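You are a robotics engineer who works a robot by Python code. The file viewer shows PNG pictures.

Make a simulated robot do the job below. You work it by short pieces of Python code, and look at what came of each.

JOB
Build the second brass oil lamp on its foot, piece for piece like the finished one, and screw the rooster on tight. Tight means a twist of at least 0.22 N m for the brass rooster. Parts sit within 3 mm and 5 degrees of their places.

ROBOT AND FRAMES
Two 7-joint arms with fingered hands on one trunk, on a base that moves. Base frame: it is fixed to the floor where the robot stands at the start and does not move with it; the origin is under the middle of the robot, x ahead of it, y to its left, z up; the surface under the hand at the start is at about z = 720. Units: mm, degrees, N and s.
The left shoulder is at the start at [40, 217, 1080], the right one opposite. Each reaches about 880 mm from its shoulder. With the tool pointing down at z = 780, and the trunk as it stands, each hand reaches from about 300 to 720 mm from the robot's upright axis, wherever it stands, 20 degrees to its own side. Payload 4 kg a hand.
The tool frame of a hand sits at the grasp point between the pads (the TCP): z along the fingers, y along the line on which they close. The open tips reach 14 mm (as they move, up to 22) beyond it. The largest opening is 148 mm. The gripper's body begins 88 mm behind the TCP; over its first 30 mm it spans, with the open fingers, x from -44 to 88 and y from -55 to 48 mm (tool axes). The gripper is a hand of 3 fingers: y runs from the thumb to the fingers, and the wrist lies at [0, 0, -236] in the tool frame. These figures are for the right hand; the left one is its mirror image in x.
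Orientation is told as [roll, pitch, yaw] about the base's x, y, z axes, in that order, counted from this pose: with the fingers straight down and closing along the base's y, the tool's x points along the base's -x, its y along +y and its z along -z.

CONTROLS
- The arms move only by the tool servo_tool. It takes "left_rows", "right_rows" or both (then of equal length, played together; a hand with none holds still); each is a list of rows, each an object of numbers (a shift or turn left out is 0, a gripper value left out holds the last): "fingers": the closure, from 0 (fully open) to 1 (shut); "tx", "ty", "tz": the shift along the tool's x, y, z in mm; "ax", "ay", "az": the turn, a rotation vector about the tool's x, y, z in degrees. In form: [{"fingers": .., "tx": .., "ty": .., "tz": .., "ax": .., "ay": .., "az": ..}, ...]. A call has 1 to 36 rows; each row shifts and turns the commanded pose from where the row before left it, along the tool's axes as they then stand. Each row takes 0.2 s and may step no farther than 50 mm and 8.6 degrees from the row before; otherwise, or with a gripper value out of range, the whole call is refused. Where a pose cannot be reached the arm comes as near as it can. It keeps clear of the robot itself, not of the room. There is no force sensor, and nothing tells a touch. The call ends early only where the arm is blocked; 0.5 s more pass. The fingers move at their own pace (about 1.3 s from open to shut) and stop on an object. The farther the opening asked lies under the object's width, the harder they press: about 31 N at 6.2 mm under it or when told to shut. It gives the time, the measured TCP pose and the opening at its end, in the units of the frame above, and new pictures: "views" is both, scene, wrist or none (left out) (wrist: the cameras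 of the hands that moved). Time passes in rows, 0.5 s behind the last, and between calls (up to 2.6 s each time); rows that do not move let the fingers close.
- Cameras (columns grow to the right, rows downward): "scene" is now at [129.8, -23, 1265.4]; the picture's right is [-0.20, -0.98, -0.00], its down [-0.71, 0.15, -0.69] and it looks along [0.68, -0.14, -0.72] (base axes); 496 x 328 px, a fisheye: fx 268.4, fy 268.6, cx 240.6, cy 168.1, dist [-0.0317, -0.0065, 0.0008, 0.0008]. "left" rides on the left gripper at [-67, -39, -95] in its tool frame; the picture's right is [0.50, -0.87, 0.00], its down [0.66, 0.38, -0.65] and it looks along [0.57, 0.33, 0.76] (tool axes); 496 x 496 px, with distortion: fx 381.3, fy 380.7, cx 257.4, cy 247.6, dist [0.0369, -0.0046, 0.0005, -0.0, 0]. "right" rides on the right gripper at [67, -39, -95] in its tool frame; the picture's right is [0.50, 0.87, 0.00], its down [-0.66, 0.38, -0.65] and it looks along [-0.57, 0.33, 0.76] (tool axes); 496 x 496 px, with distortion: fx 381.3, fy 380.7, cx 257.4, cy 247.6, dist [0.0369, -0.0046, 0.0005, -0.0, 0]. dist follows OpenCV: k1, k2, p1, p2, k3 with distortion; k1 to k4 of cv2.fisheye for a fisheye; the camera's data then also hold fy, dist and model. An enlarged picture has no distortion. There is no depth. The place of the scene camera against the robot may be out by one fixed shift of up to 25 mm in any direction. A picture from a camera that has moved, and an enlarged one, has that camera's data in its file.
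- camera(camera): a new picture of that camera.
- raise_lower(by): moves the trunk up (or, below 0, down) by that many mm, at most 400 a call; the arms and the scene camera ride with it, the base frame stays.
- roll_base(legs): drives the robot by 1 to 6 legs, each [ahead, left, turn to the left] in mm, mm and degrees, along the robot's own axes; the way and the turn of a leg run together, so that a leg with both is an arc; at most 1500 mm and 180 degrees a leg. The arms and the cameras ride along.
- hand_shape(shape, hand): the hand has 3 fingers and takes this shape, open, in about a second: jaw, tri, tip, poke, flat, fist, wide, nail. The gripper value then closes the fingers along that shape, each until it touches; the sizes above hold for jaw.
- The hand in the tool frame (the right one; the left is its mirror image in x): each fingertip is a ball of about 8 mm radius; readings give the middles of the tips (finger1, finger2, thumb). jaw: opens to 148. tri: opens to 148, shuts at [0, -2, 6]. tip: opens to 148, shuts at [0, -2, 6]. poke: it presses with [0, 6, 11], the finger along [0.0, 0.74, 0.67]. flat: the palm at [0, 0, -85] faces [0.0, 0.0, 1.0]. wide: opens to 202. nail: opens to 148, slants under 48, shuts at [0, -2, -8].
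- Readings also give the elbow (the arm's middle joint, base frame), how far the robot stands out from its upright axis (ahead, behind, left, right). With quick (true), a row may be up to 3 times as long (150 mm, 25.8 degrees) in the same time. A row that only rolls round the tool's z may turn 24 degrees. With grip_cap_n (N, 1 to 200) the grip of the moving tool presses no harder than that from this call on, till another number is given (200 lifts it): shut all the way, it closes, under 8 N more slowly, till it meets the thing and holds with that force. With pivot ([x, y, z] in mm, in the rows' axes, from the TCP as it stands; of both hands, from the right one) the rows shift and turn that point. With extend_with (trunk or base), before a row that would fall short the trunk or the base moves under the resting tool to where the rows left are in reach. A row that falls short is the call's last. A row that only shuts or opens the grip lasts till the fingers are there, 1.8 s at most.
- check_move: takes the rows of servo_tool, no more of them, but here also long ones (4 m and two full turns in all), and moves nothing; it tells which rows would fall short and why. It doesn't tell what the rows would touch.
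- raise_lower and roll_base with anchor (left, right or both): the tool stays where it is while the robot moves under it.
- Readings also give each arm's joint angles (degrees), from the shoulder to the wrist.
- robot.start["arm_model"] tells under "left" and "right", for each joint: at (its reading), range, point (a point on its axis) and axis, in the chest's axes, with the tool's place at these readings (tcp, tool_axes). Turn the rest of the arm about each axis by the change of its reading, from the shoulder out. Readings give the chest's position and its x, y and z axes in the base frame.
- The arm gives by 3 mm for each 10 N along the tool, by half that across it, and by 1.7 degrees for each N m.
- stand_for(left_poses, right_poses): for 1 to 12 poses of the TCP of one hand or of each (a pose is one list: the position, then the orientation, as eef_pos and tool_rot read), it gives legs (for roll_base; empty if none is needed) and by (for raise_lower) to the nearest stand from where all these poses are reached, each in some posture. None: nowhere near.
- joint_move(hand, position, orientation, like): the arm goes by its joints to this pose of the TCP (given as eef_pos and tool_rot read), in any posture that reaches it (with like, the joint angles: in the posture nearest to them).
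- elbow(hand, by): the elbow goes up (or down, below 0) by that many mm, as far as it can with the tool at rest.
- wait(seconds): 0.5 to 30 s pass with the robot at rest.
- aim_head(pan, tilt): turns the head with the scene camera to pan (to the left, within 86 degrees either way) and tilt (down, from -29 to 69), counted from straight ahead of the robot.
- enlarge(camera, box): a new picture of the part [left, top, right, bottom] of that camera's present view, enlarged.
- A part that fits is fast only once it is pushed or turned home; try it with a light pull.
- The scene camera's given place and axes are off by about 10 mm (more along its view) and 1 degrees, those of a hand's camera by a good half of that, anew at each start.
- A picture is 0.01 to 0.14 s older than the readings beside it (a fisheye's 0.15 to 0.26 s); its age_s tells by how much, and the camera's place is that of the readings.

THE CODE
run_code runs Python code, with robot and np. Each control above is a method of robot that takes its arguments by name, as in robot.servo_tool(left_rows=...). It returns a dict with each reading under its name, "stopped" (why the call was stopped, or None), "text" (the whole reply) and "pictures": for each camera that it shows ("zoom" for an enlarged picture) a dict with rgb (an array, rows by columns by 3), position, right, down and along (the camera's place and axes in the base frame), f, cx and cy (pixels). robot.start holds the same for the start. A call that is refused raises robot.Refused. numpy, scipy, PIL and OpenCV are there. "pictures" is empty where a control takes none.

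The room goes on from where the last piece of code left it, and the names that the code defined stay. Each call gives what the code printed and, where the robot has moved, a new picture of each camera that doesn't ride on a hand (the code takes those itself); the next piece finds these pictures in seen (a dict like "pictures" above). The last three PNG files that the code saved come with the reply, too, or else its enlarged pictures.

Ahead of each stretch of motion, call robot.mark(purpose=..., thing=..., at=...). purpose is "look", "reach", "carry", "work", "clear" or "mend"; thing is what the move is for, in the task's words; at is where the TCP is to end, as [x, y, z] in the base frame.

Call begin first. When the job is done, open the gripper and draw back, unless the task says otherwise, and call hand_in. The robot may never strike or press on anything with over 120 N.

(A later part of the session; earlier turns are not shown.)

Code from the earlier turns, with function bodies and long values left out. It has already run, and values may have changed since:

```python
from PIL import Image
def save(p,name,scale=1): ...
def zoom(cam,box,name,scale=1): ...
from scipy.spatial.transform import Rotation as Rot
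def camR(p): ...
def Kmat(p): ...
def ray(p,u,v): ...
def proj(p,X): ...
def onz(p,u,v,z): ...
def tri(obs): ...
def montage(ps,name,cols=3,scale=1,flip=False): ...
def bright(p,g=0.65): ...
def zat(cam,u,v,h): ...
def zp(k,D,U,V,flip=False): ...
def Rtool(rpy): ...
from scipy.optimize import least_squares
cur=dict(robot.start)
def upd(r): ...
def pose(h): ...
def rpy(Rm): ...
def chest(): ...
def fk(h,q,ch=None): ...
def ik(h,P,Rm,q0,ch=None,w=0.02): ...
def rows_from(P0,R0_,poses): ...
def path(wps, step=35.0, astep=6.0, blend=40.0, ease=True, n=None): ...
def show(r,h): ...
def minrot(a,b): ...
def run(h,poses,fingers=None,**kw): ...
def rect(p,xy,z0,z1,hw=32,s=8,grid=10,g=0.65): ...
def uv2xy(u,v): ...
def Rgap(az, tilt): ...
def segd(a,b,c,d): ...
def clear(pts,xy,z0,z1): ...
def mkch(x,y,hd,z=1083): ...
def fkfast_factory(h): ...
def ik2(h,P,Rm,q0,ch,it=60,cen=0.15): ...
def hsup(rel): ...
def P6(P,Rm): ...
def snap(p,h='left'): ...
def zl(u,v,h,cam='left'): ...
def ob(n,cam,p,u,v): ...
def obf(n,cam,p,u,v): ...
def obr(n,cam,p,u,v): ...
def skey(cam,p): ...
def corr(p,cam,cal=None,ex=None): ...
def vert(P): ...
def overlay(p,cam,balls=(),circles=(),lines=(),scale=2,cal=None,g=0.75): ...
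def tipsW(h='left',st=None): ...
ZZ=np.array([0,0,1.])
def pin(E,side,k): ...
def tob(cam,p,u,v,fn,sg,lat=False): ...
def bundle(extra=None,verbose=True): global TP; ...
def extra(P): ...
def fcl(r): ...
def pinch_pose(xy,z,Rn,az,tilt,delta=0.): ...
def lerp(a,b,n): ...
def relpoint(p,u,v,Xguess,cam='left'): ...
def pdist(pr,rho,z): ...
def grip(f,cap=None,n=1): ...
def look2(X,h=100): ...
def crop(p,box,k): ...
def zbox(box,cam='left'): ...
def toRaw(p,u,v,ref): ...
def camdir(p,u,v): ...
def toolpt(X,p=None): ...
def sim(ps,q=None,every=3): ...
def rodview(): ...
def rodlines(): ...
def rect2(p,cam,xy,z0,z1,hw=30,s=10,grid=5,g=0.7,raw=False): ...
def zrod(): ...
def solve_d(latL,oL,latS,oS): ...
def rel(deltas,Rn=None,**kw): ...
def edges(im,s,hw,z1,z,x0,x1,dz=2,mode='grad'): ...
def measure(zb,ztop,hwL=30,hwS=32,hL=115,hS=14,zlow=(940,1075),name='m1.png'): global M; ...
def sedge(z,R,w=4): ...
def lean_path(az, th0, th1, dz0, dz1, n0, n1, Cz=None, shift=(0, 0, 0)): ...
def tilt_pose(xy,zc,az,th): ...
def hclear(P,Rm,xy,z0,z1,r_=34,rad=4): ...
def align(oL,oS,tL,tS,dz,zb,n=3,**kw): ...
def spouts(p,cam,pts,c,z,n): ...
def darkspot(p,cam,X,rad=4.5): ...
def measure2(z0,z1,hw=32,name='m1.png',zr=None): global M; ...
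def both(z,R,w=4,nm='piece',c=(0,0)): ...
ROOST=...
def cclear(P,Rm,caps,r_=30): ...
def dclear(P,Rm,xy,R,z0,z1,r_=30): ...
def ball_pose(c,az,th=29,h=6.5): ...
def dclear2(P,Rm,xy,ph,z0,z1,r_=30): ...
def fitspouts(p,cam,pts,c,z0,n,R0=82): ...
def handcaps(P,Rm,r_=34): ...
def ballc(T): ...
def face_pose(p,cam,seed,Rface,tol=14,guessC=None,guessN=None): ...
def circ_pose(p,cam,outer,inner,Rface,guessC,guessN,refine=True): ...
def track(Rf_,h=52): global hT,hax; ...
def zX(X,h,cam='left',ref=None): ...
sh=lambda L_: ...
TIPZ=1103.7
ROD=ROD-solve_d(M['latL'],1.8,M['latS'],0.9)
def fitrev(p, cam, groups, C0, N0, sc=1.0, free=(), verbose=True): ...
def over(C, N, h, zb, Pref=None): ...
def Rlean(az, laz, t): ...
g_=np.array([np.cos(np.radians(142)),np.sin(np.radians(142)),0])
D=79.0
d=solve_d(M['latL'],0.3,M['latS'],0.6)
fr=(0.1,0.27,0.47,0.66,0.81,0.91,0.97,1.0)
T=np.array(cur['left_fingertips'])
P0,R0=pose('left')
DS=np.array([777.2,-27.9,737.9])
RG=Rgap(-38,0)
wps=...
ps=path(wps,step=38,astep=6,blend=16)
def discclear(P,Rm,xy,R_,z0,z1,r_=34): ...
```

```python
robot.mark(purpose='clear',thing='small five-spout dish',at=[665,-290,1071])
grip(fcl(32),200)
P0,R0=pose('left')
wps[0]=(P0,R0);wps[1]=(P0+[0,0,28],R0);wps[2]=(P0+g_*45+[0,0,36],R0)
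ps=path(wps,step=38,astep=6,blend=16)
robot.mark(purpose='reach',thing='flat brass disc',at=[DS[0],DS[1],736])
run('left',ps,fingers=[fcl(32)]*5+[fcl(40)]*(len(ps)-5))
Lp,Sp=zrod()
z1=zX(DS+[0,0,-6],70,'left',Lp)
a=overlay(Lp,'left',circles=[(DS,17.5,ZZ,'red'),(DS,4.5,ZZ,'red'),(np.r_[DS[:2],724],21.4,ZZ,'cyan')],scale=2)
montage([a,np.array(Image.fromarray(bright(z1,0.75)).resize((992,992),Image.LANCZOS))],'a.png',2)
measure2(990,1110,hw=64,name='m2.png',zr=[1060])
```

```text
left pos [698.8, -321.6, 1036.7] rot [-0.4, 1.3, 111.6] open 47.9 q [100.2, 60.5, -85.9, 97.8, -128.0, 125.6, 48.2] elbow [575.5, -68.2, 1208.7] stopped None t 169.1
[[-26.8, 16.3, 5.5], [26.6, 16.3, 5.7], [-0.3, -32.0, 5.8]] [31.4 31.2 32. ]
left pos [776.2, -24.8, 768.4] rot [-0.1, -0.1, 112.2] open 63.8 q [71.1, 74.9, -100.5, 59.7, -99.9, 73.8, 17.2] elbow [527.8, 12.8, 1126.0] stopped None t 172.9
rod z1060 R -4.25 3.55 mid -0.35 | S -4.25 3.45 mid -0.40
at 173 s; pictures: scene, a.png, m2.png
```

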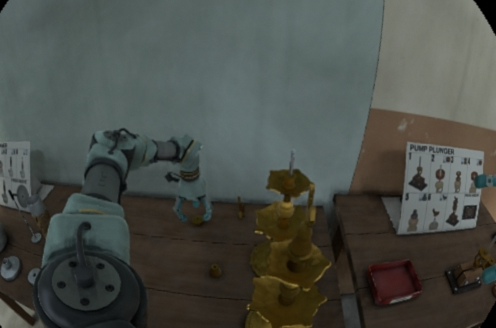

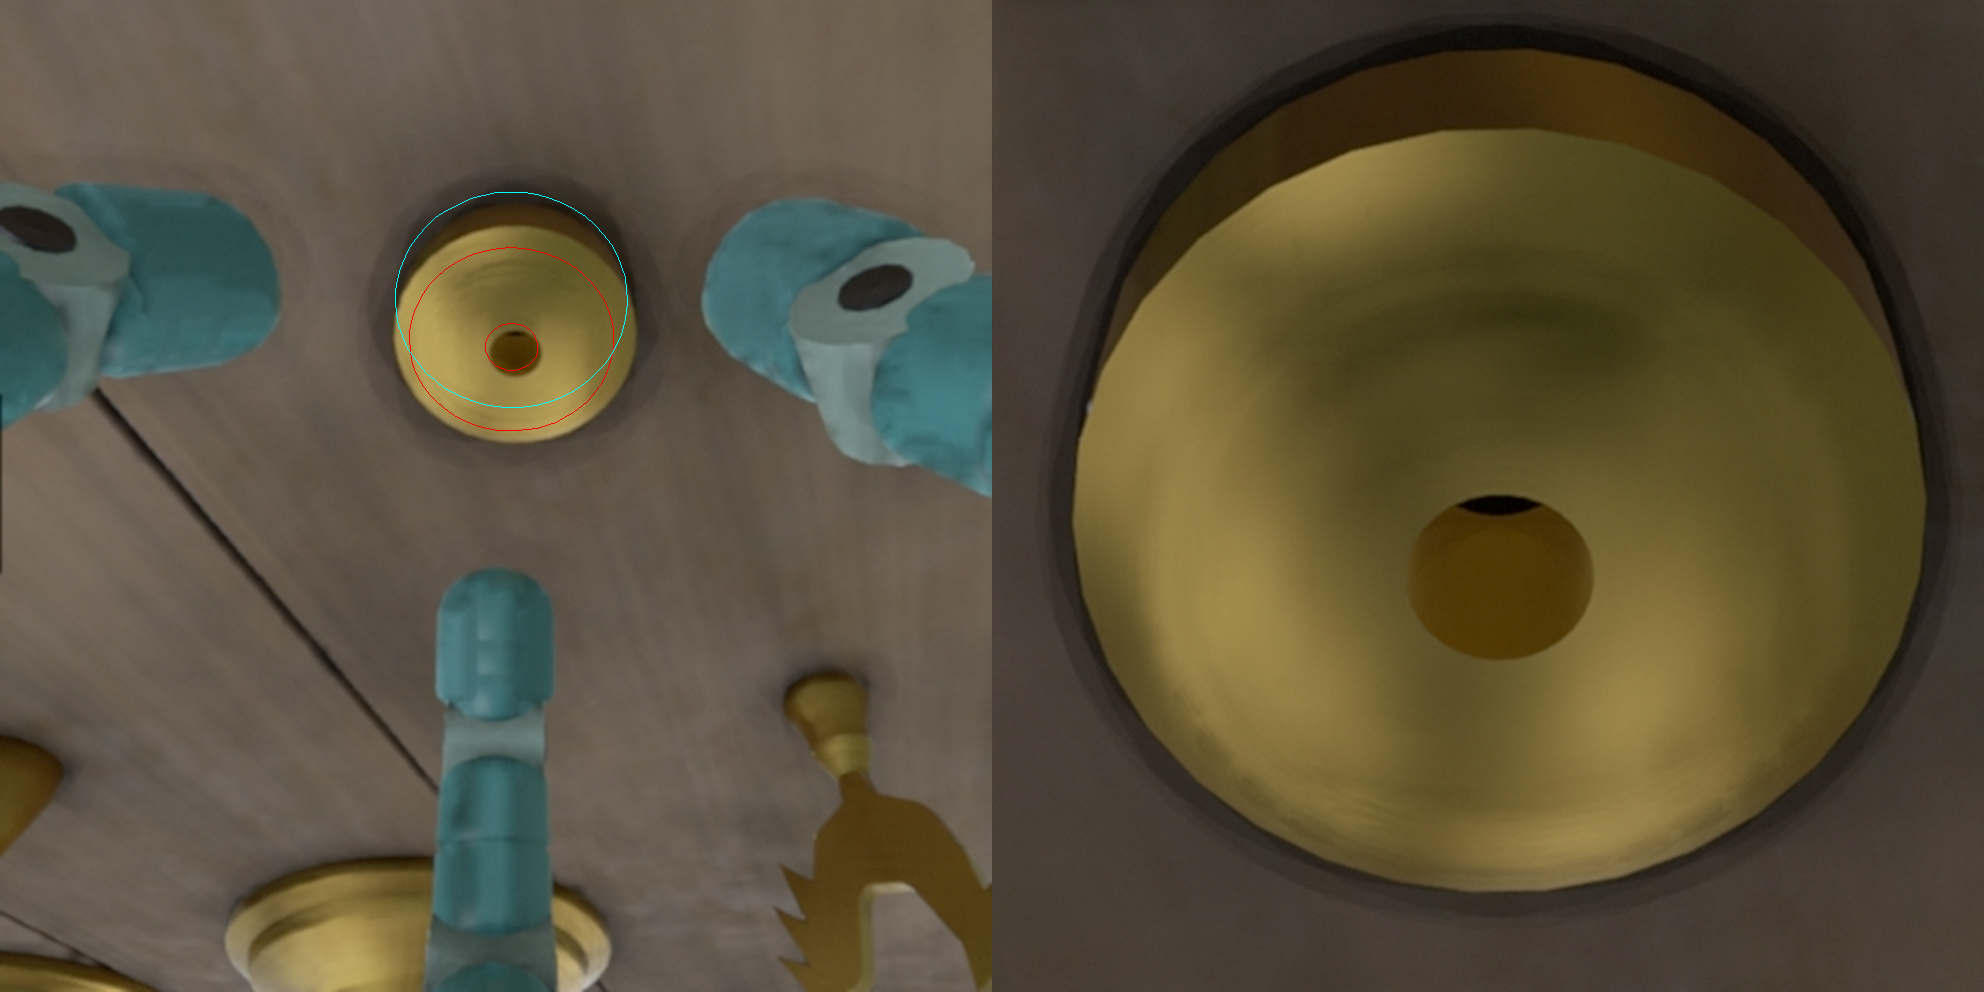

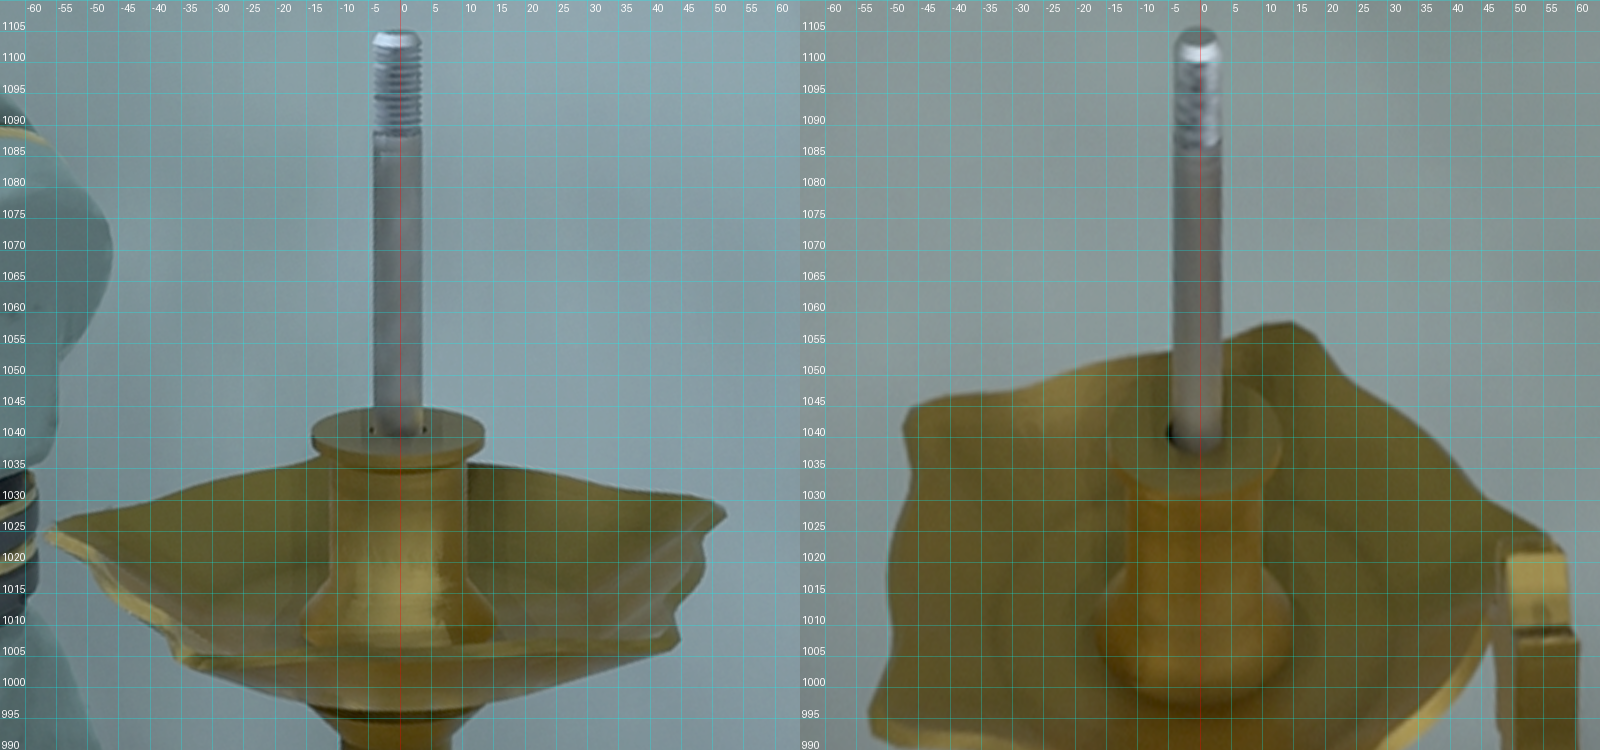

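```python
def sh(pts): return [(u-992,v) for u,v in pts]
g=[(sh([(1408,578),(1435,520),(1500,494),(1567,520),(1594,578),(1567,636),(1500,660),(1435,636)]),4.55,0),
(sh([(1073,520),(1090,412),(1145,300),(1270,187),(1440,130),(1535,128),(1700,176),(1840,280),(1912,410),(1926,510),(1895,660),(1815,770),(1700,848),(1500,892),(1330,860),(1190,775),(1110,660)]),21.4,-3.5),
(sh([(1150,240),(1280,105),(1445,50),(1535,48),(1690,96),(1820,200)]),21.4,-13.5)]
def fitup(p,cam,groups,C0,sc=1.,free=()):
    q=corr(p,cam);o=q['position']
    Ds=[np.array([ray(q,(u+.5)/sc-.5,(v+.5)/sc-.5)[1] for u,v in g[0]]) for g in groups]
    def f(x):
        out=[]
        for i,(D,g) in enumerate(zip(Ds,groups)):
            h=g[2]+(x[3+list(free).index(i)] if i in free else 0);c=x[:3]+ZZ*h;X=o+D*(((c-o)@ZZ)/(D@ZZ))[:,None];out.append(np.linalg.norm(X-c,axis=1)-g[1])
        return np.concatenate(out+[x[3:]*0.02])
    s=least_squares(f,np.r_[C0,np.zeros(len(free))],loss='soft_l1',f_scale=0.15);print('C',s.x[:3],'dh',s.x[3:],'res',np.abs(s.fun).mean().round(3),'tool',toolpt(s.x[:3],p));return s.x[:3]
C=fitup(z1,'left',g,DS,sc=2,free=(1,2))
print(onz(corr(z1,'left'),(1501-992)/2,577/2,737.6))
```

```text
C [777.7 -30.4 736.1] dh [0.4 0.1] res 0.077 tool [ 5.7  0.8 32.3]
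[777.8 -29.4 737.6]
at 173 s; pictures: none, as the robot has not moved
```

```python
DS=np.array([777.8,-29.8,737.2])
robot.mark(purpose='reach',thing='flat brass disc',at=[DS[0],DS[1],736])
run('left',[(np.r_[DS[:2],z],RG) for z in (761,749,740.5,736.5)],fingers=[fcl(40),fcl(39),fcl(38),fcl(38)])
Lp,Sp=zrod();print(toolpt(DS),cur['left_fingertips'])
a=overlay(Lp,'left',circles=[(DS-[0,0,3.1],21.4,ZZ,'red'),(DS,4.5,ZZ,'red'),(DS-[0,0,13.4],21.4,ZZ,'cyan')],scale=2)
s1=zX(DS+[0,0,5],22,'scene',Sp)
montage([a,np.array(Image.fromarray(bright(s1,0.7)).resize((992,992),Image.LANCZOS))],'a.png',2)
```

```text
left pos [778.8, -33.2, 737.3] rot [0.0, -0.2, 111.8] open 59.6 q [66.3, 71.4, -99.7, 55.5, -96.3, 69.7, 16.7] elbow [533.0, -3.4, 1107.9] stopped None t 174.2
[-3.5 -0.3  0.1] [[-33.6, 18.8, 6.3], [33.3, 18.3, 5.7], [0.3, -37.9, 6.3]]
at 174 s; pictures: scene, a.png
```

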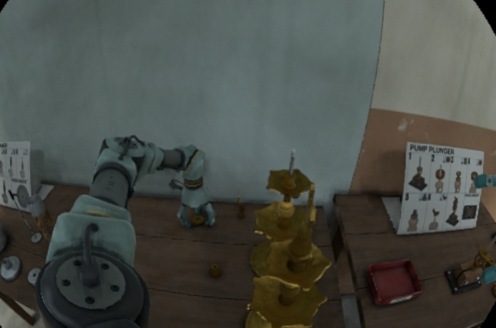

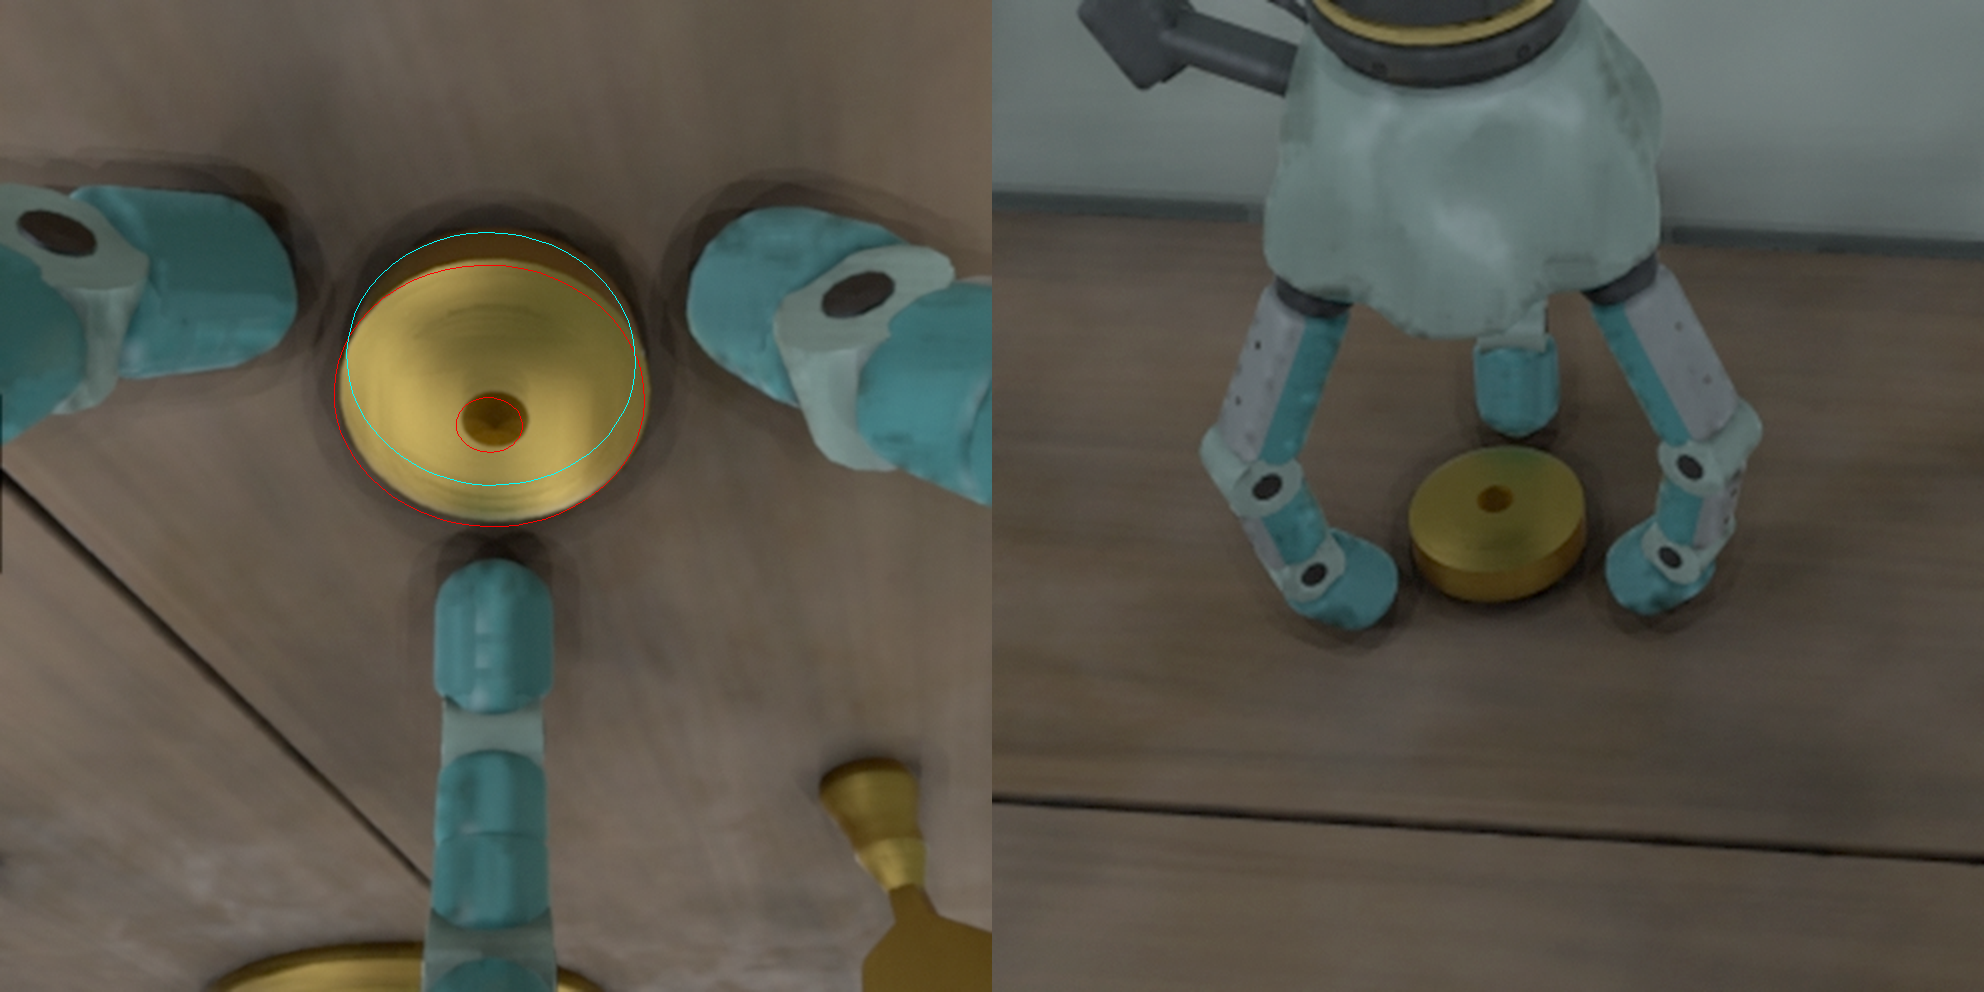

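```python
rel([[-0.3,2.8,-1.5]]*11,fingers=[fcl(35),fcl(30)]+[1.0]*9,grip_cap_n=22)
T=np.array(cur['left_fingertips']);print(T.tolist(),np.linalg.norm(T[:,:2],axis=1))
Lp,Sp=zrod();s1=zX(DS+[0,0,5],22,'scene',Sp)
montage([np.array(Image.fromarray(bright(Lp,0.75)).resize((992,992),Image.LANCZOS)),np.array(Image.fromarray(bright(s1,0.7)).resize((992,992),Image.LANCZOS))],'a.png',2)
```

```text
left pos [778.8, -30.3, 735.3] rot [0.0, -0.2, 111.8] open 40.7 q [66.0, 71.4, -99.6, 55.0, -95.9, 69.5, 16.2] elbow [535.1, -3.8, 1103.8] stopped None t 177.5
[[-21.3, 13.0, 4.4], [21.8, 13.0, 3.7], [0.2, -25.7, 5.0]] [25.  25.4 25.7]
at 178 s; pictures: scene, a.png
```

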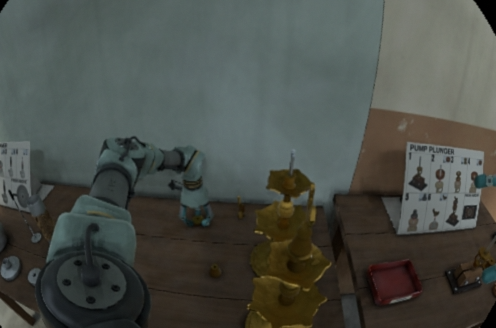

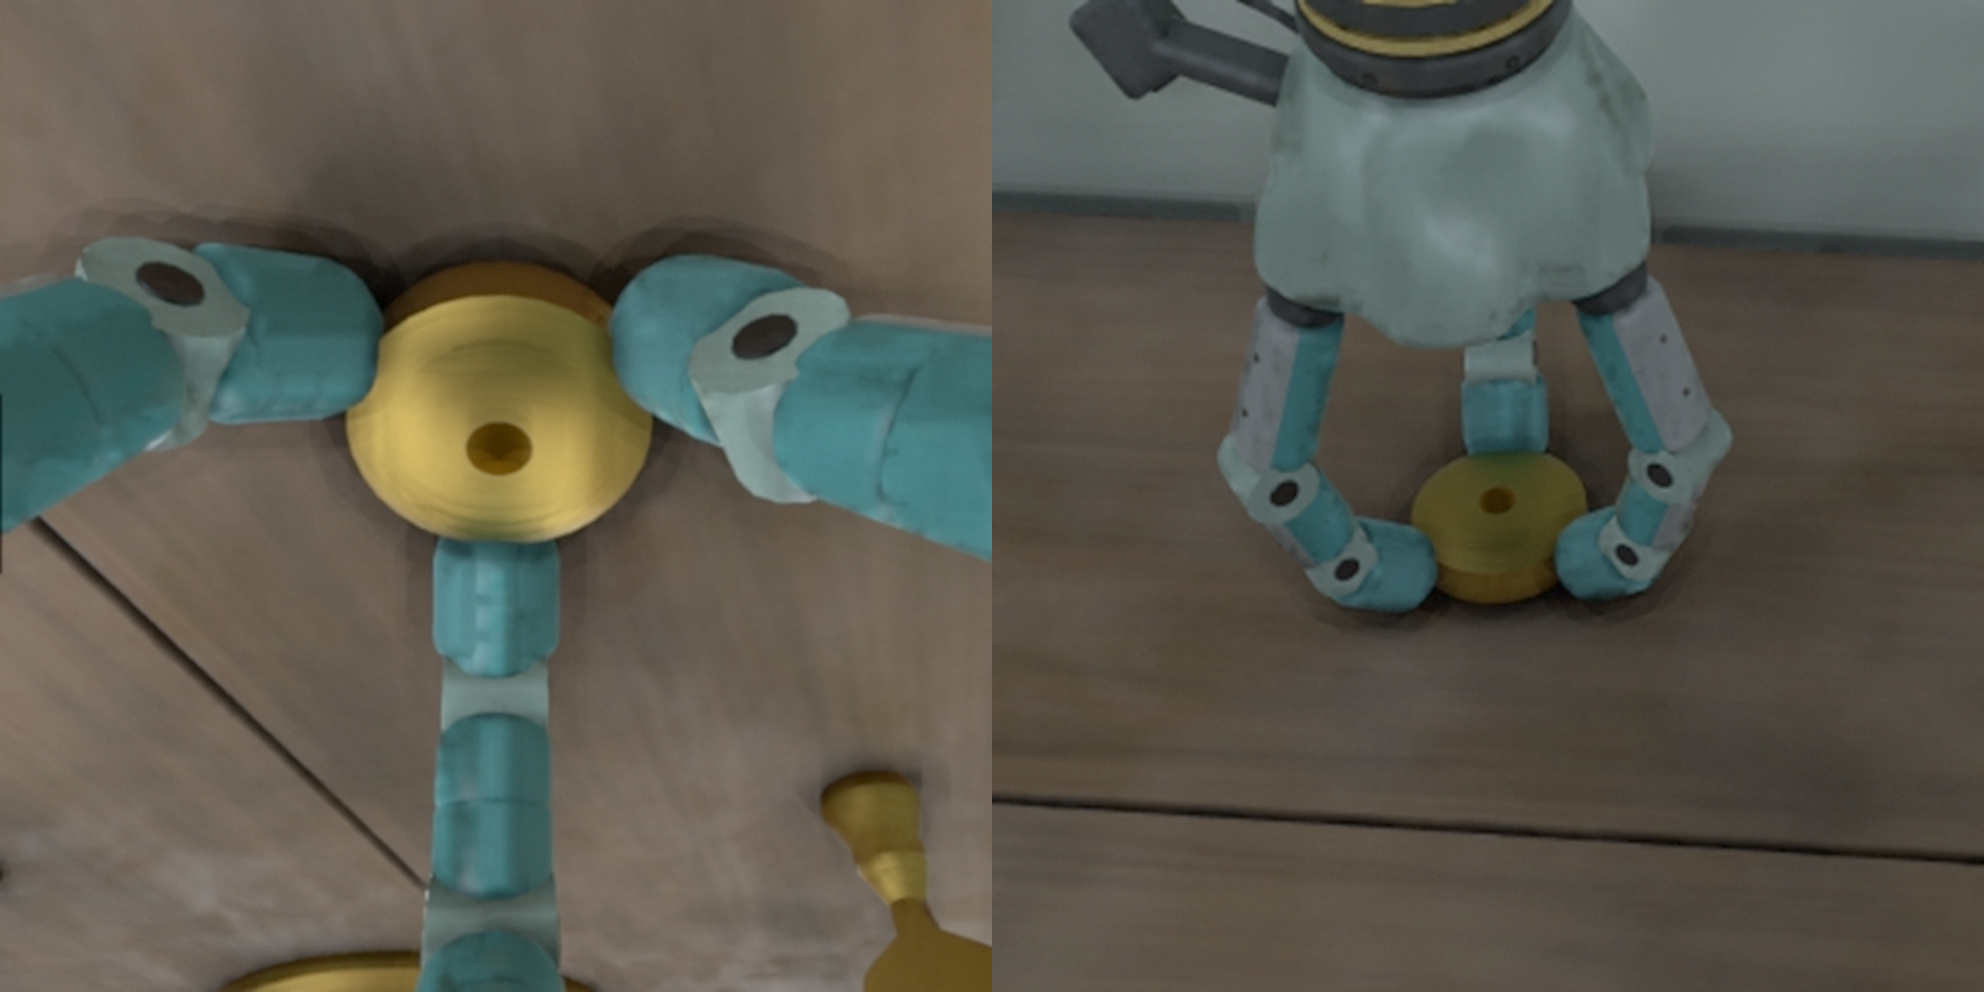

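```python
robot.mark(purpose='carry',thing='flat brass disc',at=[ROD[0],ROD[1],1057])
rel([[0,0,2],[0,0,6],[0,0,12],[-1,-1,19],[-2,-2,25]])
T=np.array(cur['left_fingertips']);print(T.tolist(),np.linalg.norm(T[:,:2],axis=1))
Lp,Sp=zrod();z1=snap(zl(250,205,90,'left'));s1=zX(DS+[0,0,25],22,'scene',Sp)
montage([np.array(Image.fromarray(bright(z1,0.75)).resize((992,992),Image.LANCZOS)),np.array(Image.fromarray(bright(s1,0.7)).resize((992,992),Image.LANCZOS))],'a.png',2)
```

```text
left pos [776.8, -30.1, 763.2] rot [-0.1, -0.2, 111.8] open 40.7 q [70.0, 74.3, -99.9, 59.7, -99.9, 73.2, 17.6] elbow [527.7, 10.9, 1123.3] stopped None t 178.9
[[-21.3, 13.0, 4.4], [21.8, 13.0, 3.7], [0.2, -25.7, 5.0]] [25.  25.4 25.7]
at 179 s; pictures: scene, a.png
```

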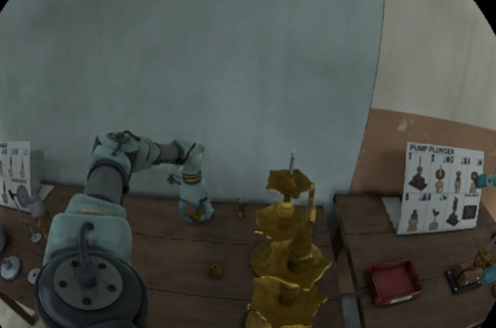

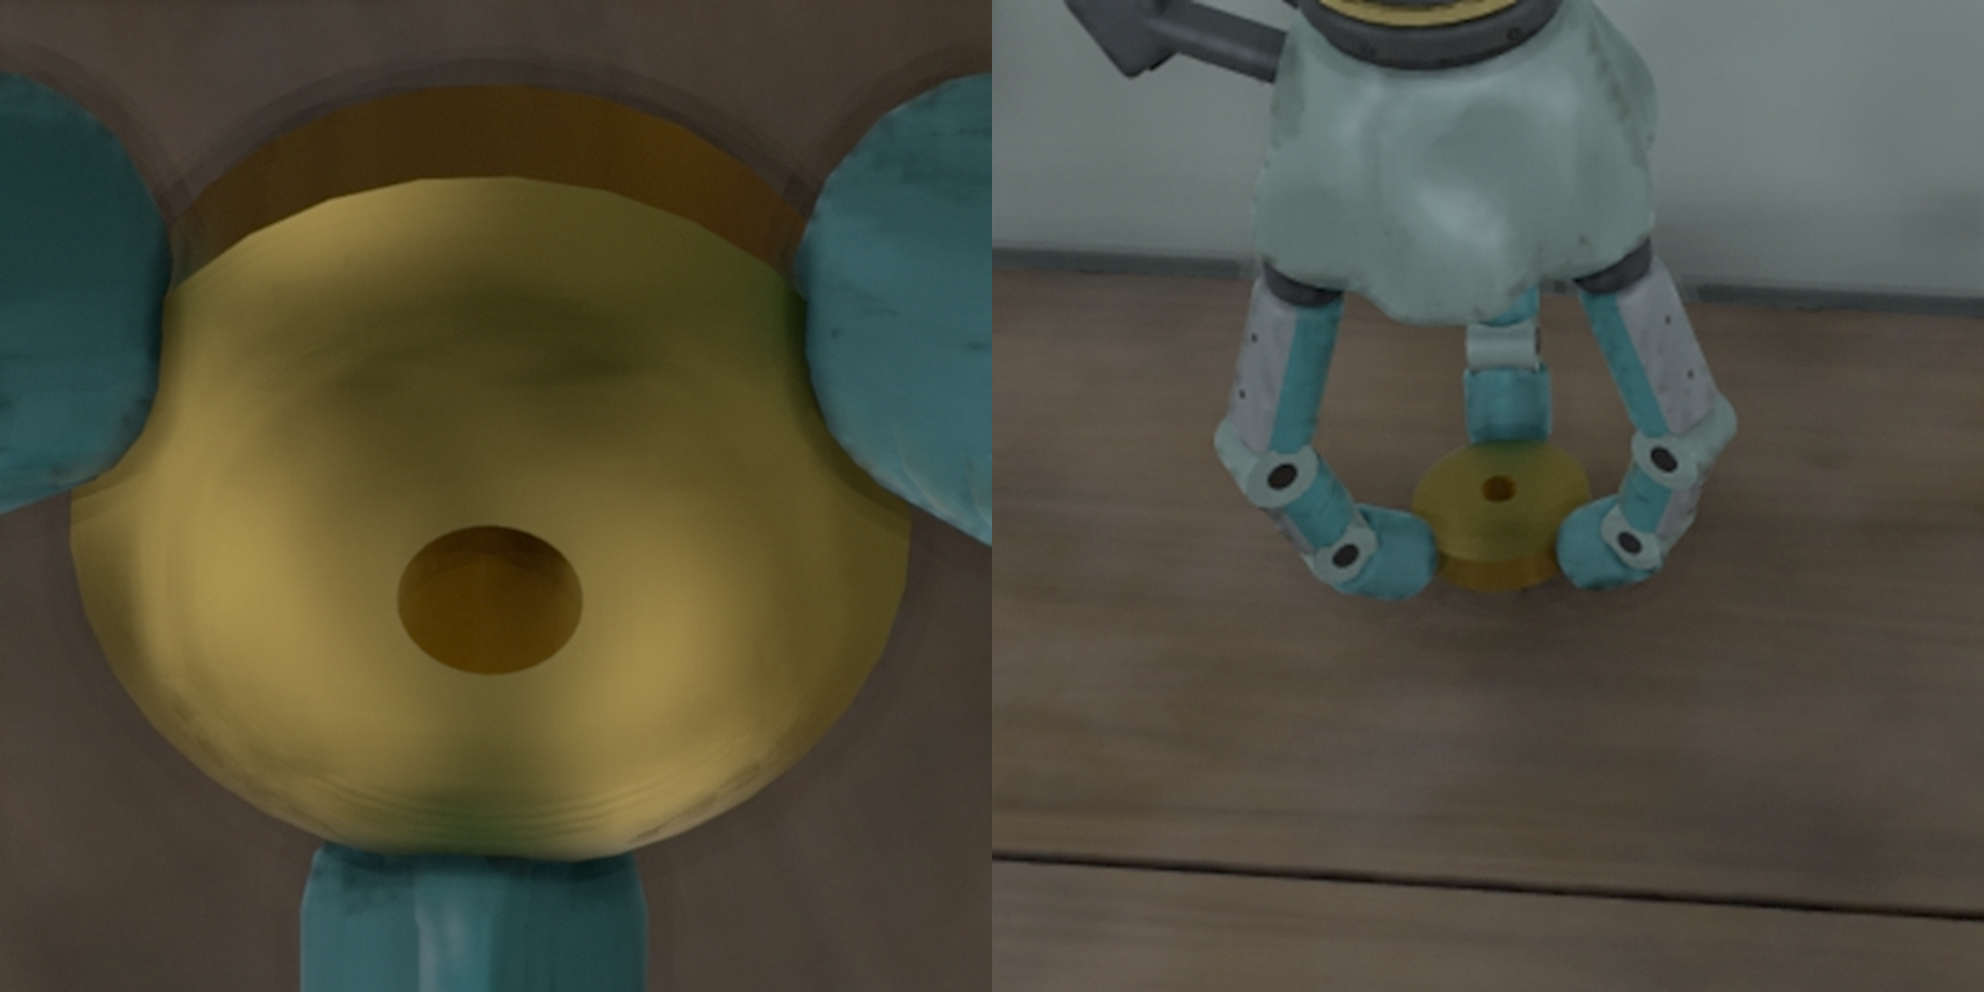

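```python
g=[([(398,600),(425,548),(490,526),(556,548),(583,600),(556,652),(490,674),(425,652)],4.55,0),
([(175,288),(248,234),(330,199),(420,180),(515,177),(607,190),(695,220),(775,268),(909,530),(903,590),(875,665),(820,738),(745,797),(660,838),(310,838),(215,782),(140,710),(90,625),(71,540)],21.4,-3.1),
([(190,200),(255,143),(335,107),(425,87),(510,85),(600,99),(685,128),(760,175)],21.4,-13.4)]
P0,R0=pose('left')
Cs,Ns=fitrev(z1,'left',g,P0+[0,0,2],ZZ,sc=2)
Pe,Re=over(Cs,Ns,17,TIPZ+13);print(Pe,rpy(Re))
wps=[(P0,R0),(P0+[-10,-14,45],R0),(np.array([705,-150,980.]),Re),(np.array([697,-235,1135.]),Re),(Pe+[0,22,14],Re),(Pe+[0,0,10],Re),(Pe,Re)]
ps=path(wps,step=38,astep=6,blend=28);print(len(ps));sim(ps,every=2)
print([round(hclear(P,Rm,ROD,1000,TIPZ,r_=28)) for P,Rm in ps]);print([discclear(P,Rm,ROD,59,1005,1025) for P,Rm in ps]);print([dclear2(P,Rm,ROD,32,876,898,34)[0] for P,Rm in ps]);print([round(cclear(P,Rm,ROOST,36)) for P,Rm in ps])
print([(round(np.linalg.norm(P[:2]-ROD)),round(P[2]-17)) for P,Rm in ps])
print(robot.check_move(left_rows=rows_from(P0,R0,ps))['text'][:600])
```

```text
C [775.9 -30.6 763.4] axis tilt xy deg [0.5 0.1] dh [] res 0.07 tool [ 0.1  1.1 -0.2]
[ 701.4 -322.5 1133.6] [ -0.6  -0.1 111.8]
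17
0 [774. -34. 775.] [  72.   75. -100.   63. -103.   76.   19.] e0 elb [ 526.   17. 1128.] rod 297 fin 279
2 [760. -56. 828.] [  80.   80.  -98.   75. -112.   85.   25.] e0 elb [ 511.   38. 1149.] rod 272 fin 285
4 [739. -92. 886.] [  87.   83.  -96.   87. -120.   98.   29.] e0 elb [ 501.   49. 1163.] rod 234 fin 287
6 [ 718. -128.  944.] [  94.   83.  -93.   96. -126.  111.   31.] e0 elb [ 501.   49. 1173.] rod 209 fin 287
8 [ 704. -163. 1003.] [ 101.   80.  -91.  100. -130.  125.   31.] e0 elb [ 513.   36. 1188.] rod 209 fin 284
10 [ 701. -197. 1065.] [ 111.   74.  -92.   97. -134.  136.   28.] e0 elb [ 532.    9. 1215.] rod 233 fin 274
12 [ 698. -233. 1125.] [ 121.   66.  -97.   93. -134.  144.   26.] e0 elb [ 546.  -23. 1255.] rod 270 fin 251
14 [ 701. -296. 1145.] [ 120.   57.  -97.   88. -129.  141.   32.] e0 elb [ 564.  -74. 1280.] rod 267 fin 225
16 [ 701. -323. 1134.] [ 118.   54.  -97.   87. -126.  137.   38.] e0 elb [ 572.  -92. 1279.] rod 251 fin 218
[252, 243, 225, 198, 172, 147, 124, 106, 88, 71, 55, 48, 43, 33, 22, 26, 23]
[197, 188, 171, 152, 126, 99, 73, 49, 35, 30, 39, 58, 84, 102, 105, 104, 97]
[161, 146, 122, 99, 85, 76, 74, 83, 99, 124, 153, 183, 212, 227, 232, 232, 223]
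[87, 89, 96, 108, 119, 137, 160, 187, 214, 242, 272, 303, 333, 352, 364, 369, 363]
[(299, 758), (290, 781), (273, 811), (254, 840), (234, 869), (215, 898), (196, 927), (178, 956), (161, 986), (143, 1017), (126, 1048), (109, 1079), (91, 1108), (62, 1123), (27, 1128), (5, 1125), (1, 1117)]
every row is in reach
left fingertips at the last pose, as now bent (base frame): [[682.0, -308.0, 1128.0], [698.0, -349.0, 1129.0], [726.0, -314.0, 1129.0]]
at 179 s; pictures: scene
```

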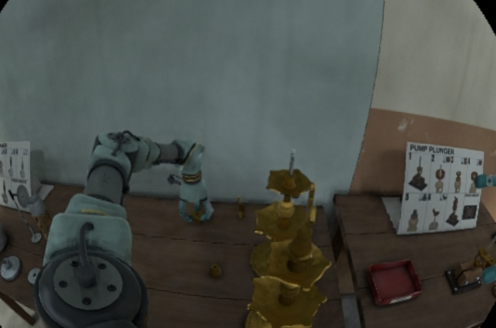

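```python
run('left',ps)
T=np.array(cur['left_fingertips']);print(T.tolist(),np.linalg.norm(T[:,:2],axis=1))
measure2(1085,1155,hw=30,zr=[1092])
```

```text
left pos [702.9, -326.5, 1131.8] rot [-0.3, -0.3, 111.7] open 40.6 q [114.7, 54.4, -90.8, 87.3, -131.8, 141.8, 34.4] elbow [574.7, -95.4, 1266.0] stopped None t 182.7
[[-21.3, 13.0, 4.4], [21.8, 13.0, 3.7], [0.2, -25.7, 5.0]] [25.  25.4 25.7]
rod z1092 R -3.95 3.25 mid -0.35 | S -4.75 2.85 mid -0.95
at 183 s; pictures: scene, m1.png
```

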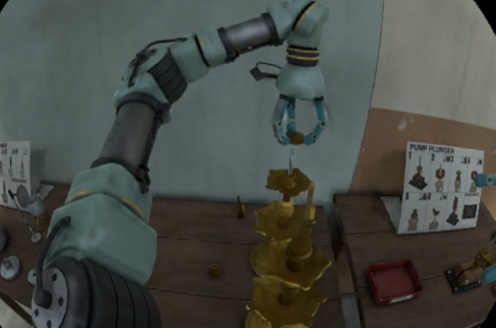

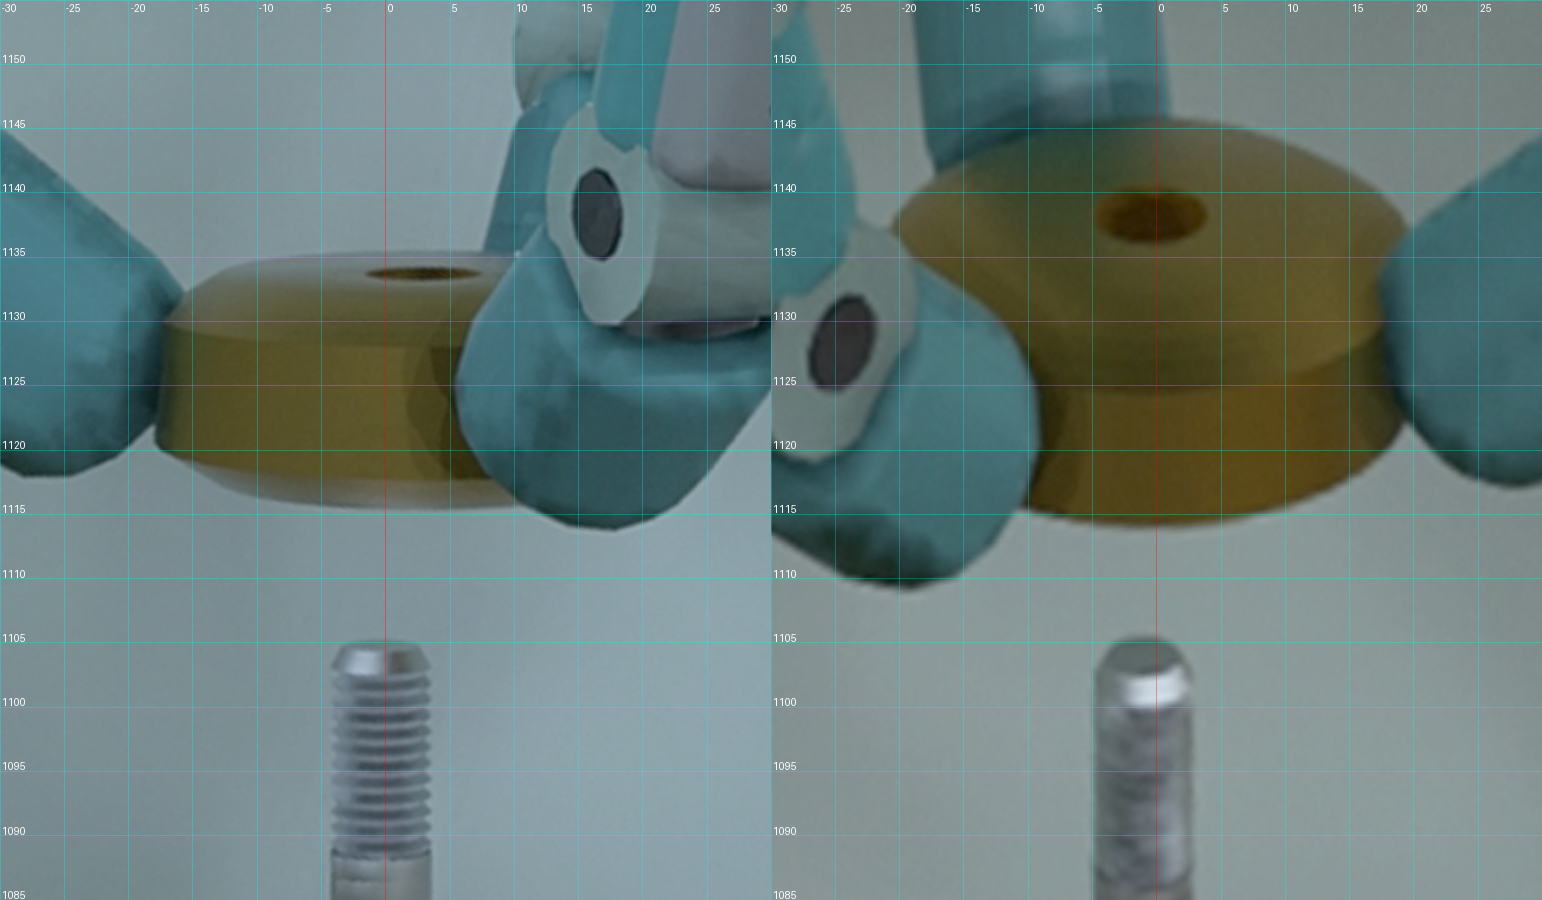

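```python
d=solve_d(M['latL'],3.4,M['latS'],0.55);print(d)
rel([np.r_[d*0.6,-2],np.r_[d,-5],np.r_[d,-8]])
measure2(1085,1145,hw=30,zr=[1092])
```

```text
[-4.1  0.2]
left pos [698.0, -324.4, 1126.1] rot [-0.3, -0.3, 111.7] open 40.6 q [113.7, 55.6, -90.0, 89.5, -131.6, 141.2, 35.9] elbow [572.1, -88.7, 1259.0] stopped None t 184.2
rod z1092 R -3.95 3.25 mid -0.35 | S -4.05 3.65 mid -0.20
at 184 s; pictures: scene, m1.png
```

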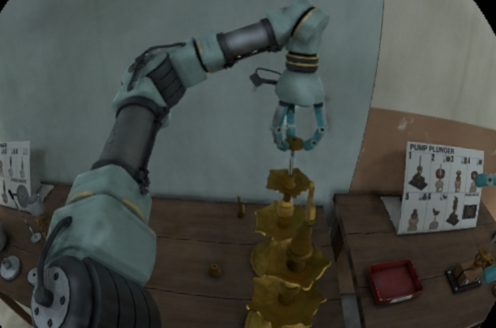

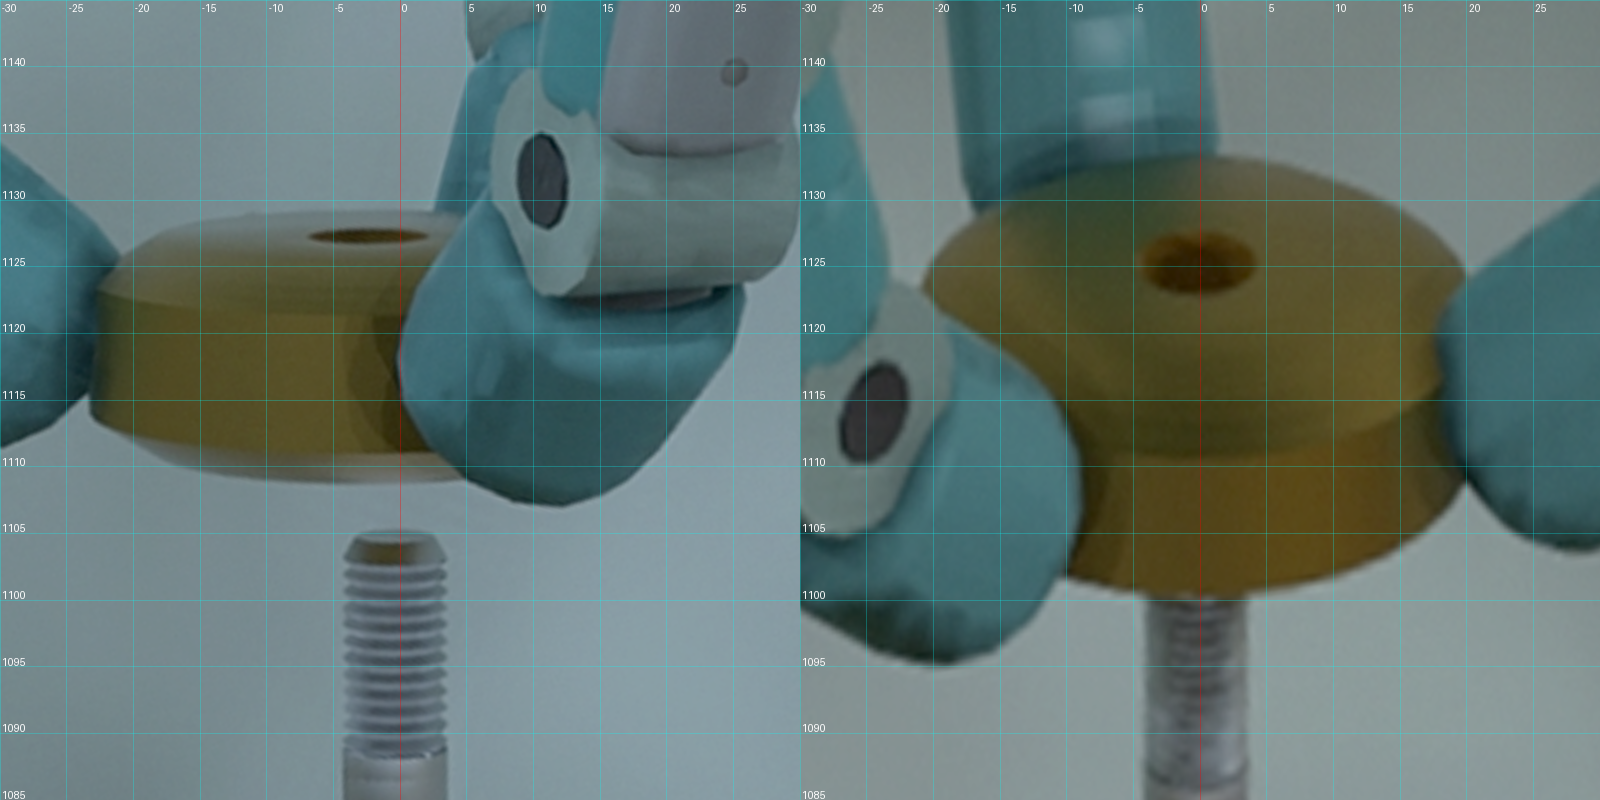

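```python
d=solve_d(M['latL'],-1.2,M['latS'],0.1);print(d)
rel([np.r_[d,-1.5],np.r_[d,-2.0]])
measure2(1085,1145,hw=30,zr=[1092])
```

```text
[1.7 0.2]
left pos [698.7, -322.6, 1124.0] rot [-0.3, -0.3, 111.7] open 40.6 q [113.2, 55.8, -89.9, 89.5, -131.6, 140.8, 36.0] elbow [576.3, -88.8, 1257.5] stopped None t 184.9
rod z1092 R -3.95 3.25 mid -0.35 | S -4.05 3.65 mid -0.20
at 185 s; pictures: scene, m1.png
```

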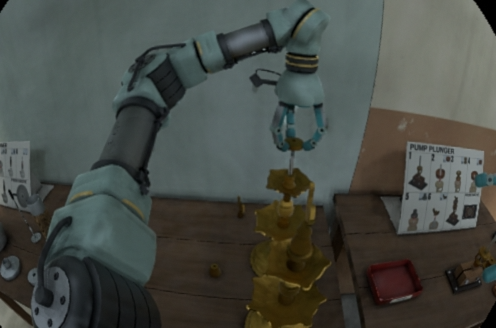

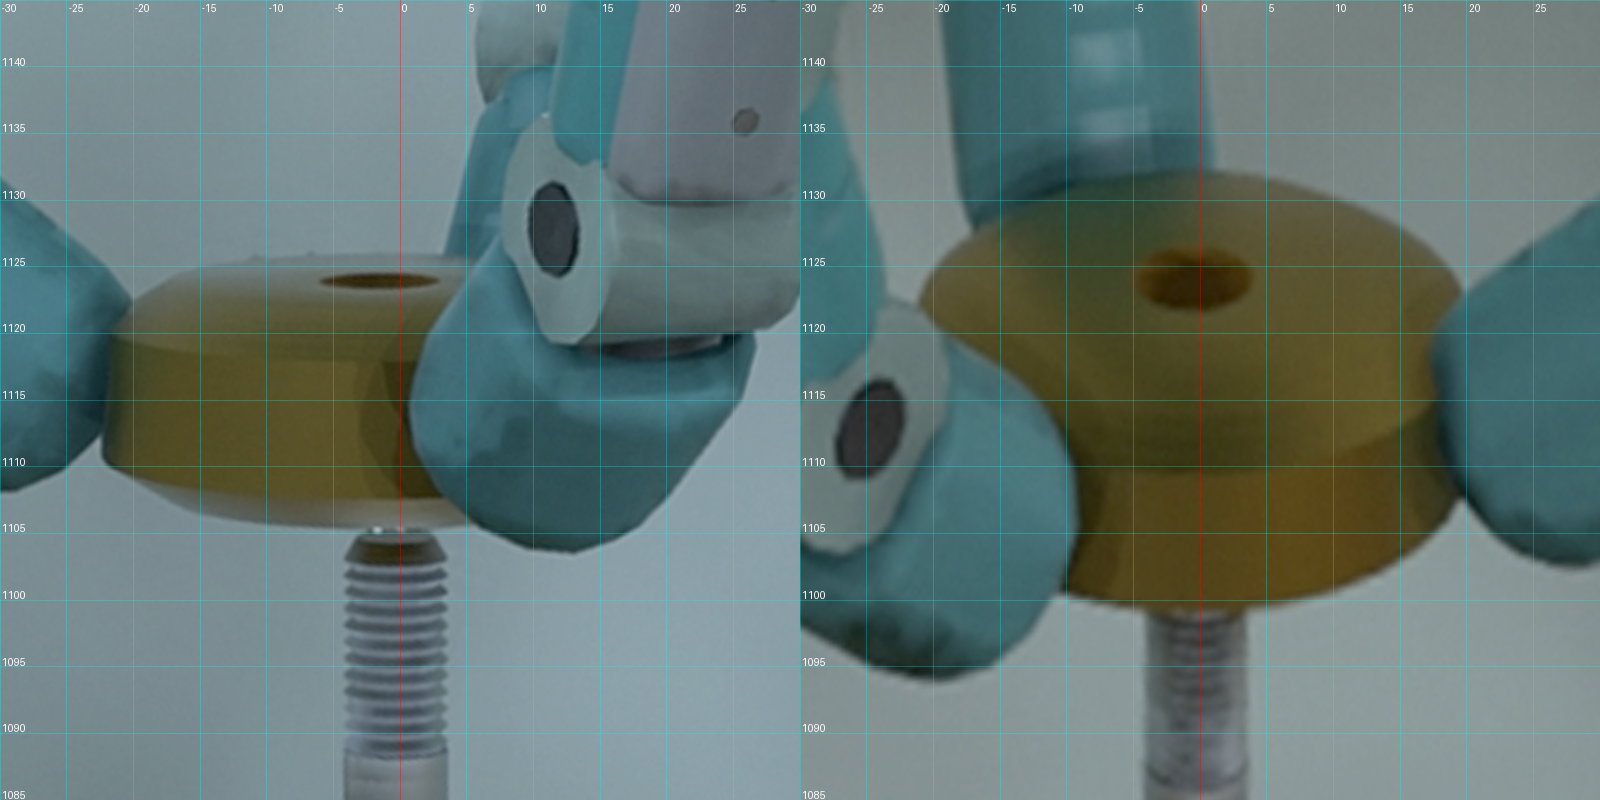

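```python
d=solve_d(M['latL'],-0.9,M['latS'],-0.1);print(d)
rel([np.r_[d,-z] for z in (0.5,2.5,5,9,15,22)])
T=np.array(cur['left_fingertips']);print(T.tolist(),np.linalg.norm(T[:,:2],axis=1))
measure2(1060,1120,hw=30,zr=[1066])
```

```text
[ 1.1 -0. ]
left pos [700.3, -322.6, 1100.0] rot [-0.3, -0.3, 111.7] open 40.6 q [109.5, 56.8, -88.2, 91.5, -131.3, 137.8, 38.8] elbow [575.3, -85.2, 1245.0] stopped None t 186.6
[[-21.3, 13.0, 4.4], [21.8, 13.0, 3.7], [0.2, -25.7, 5.0]] [25.  25.4 25.7]
rod z1066 R -4.25 3.65 mid -0.30 | S -4.15 3.65 mid -0.25
at 187 s; pictures: scene, m1.png
```

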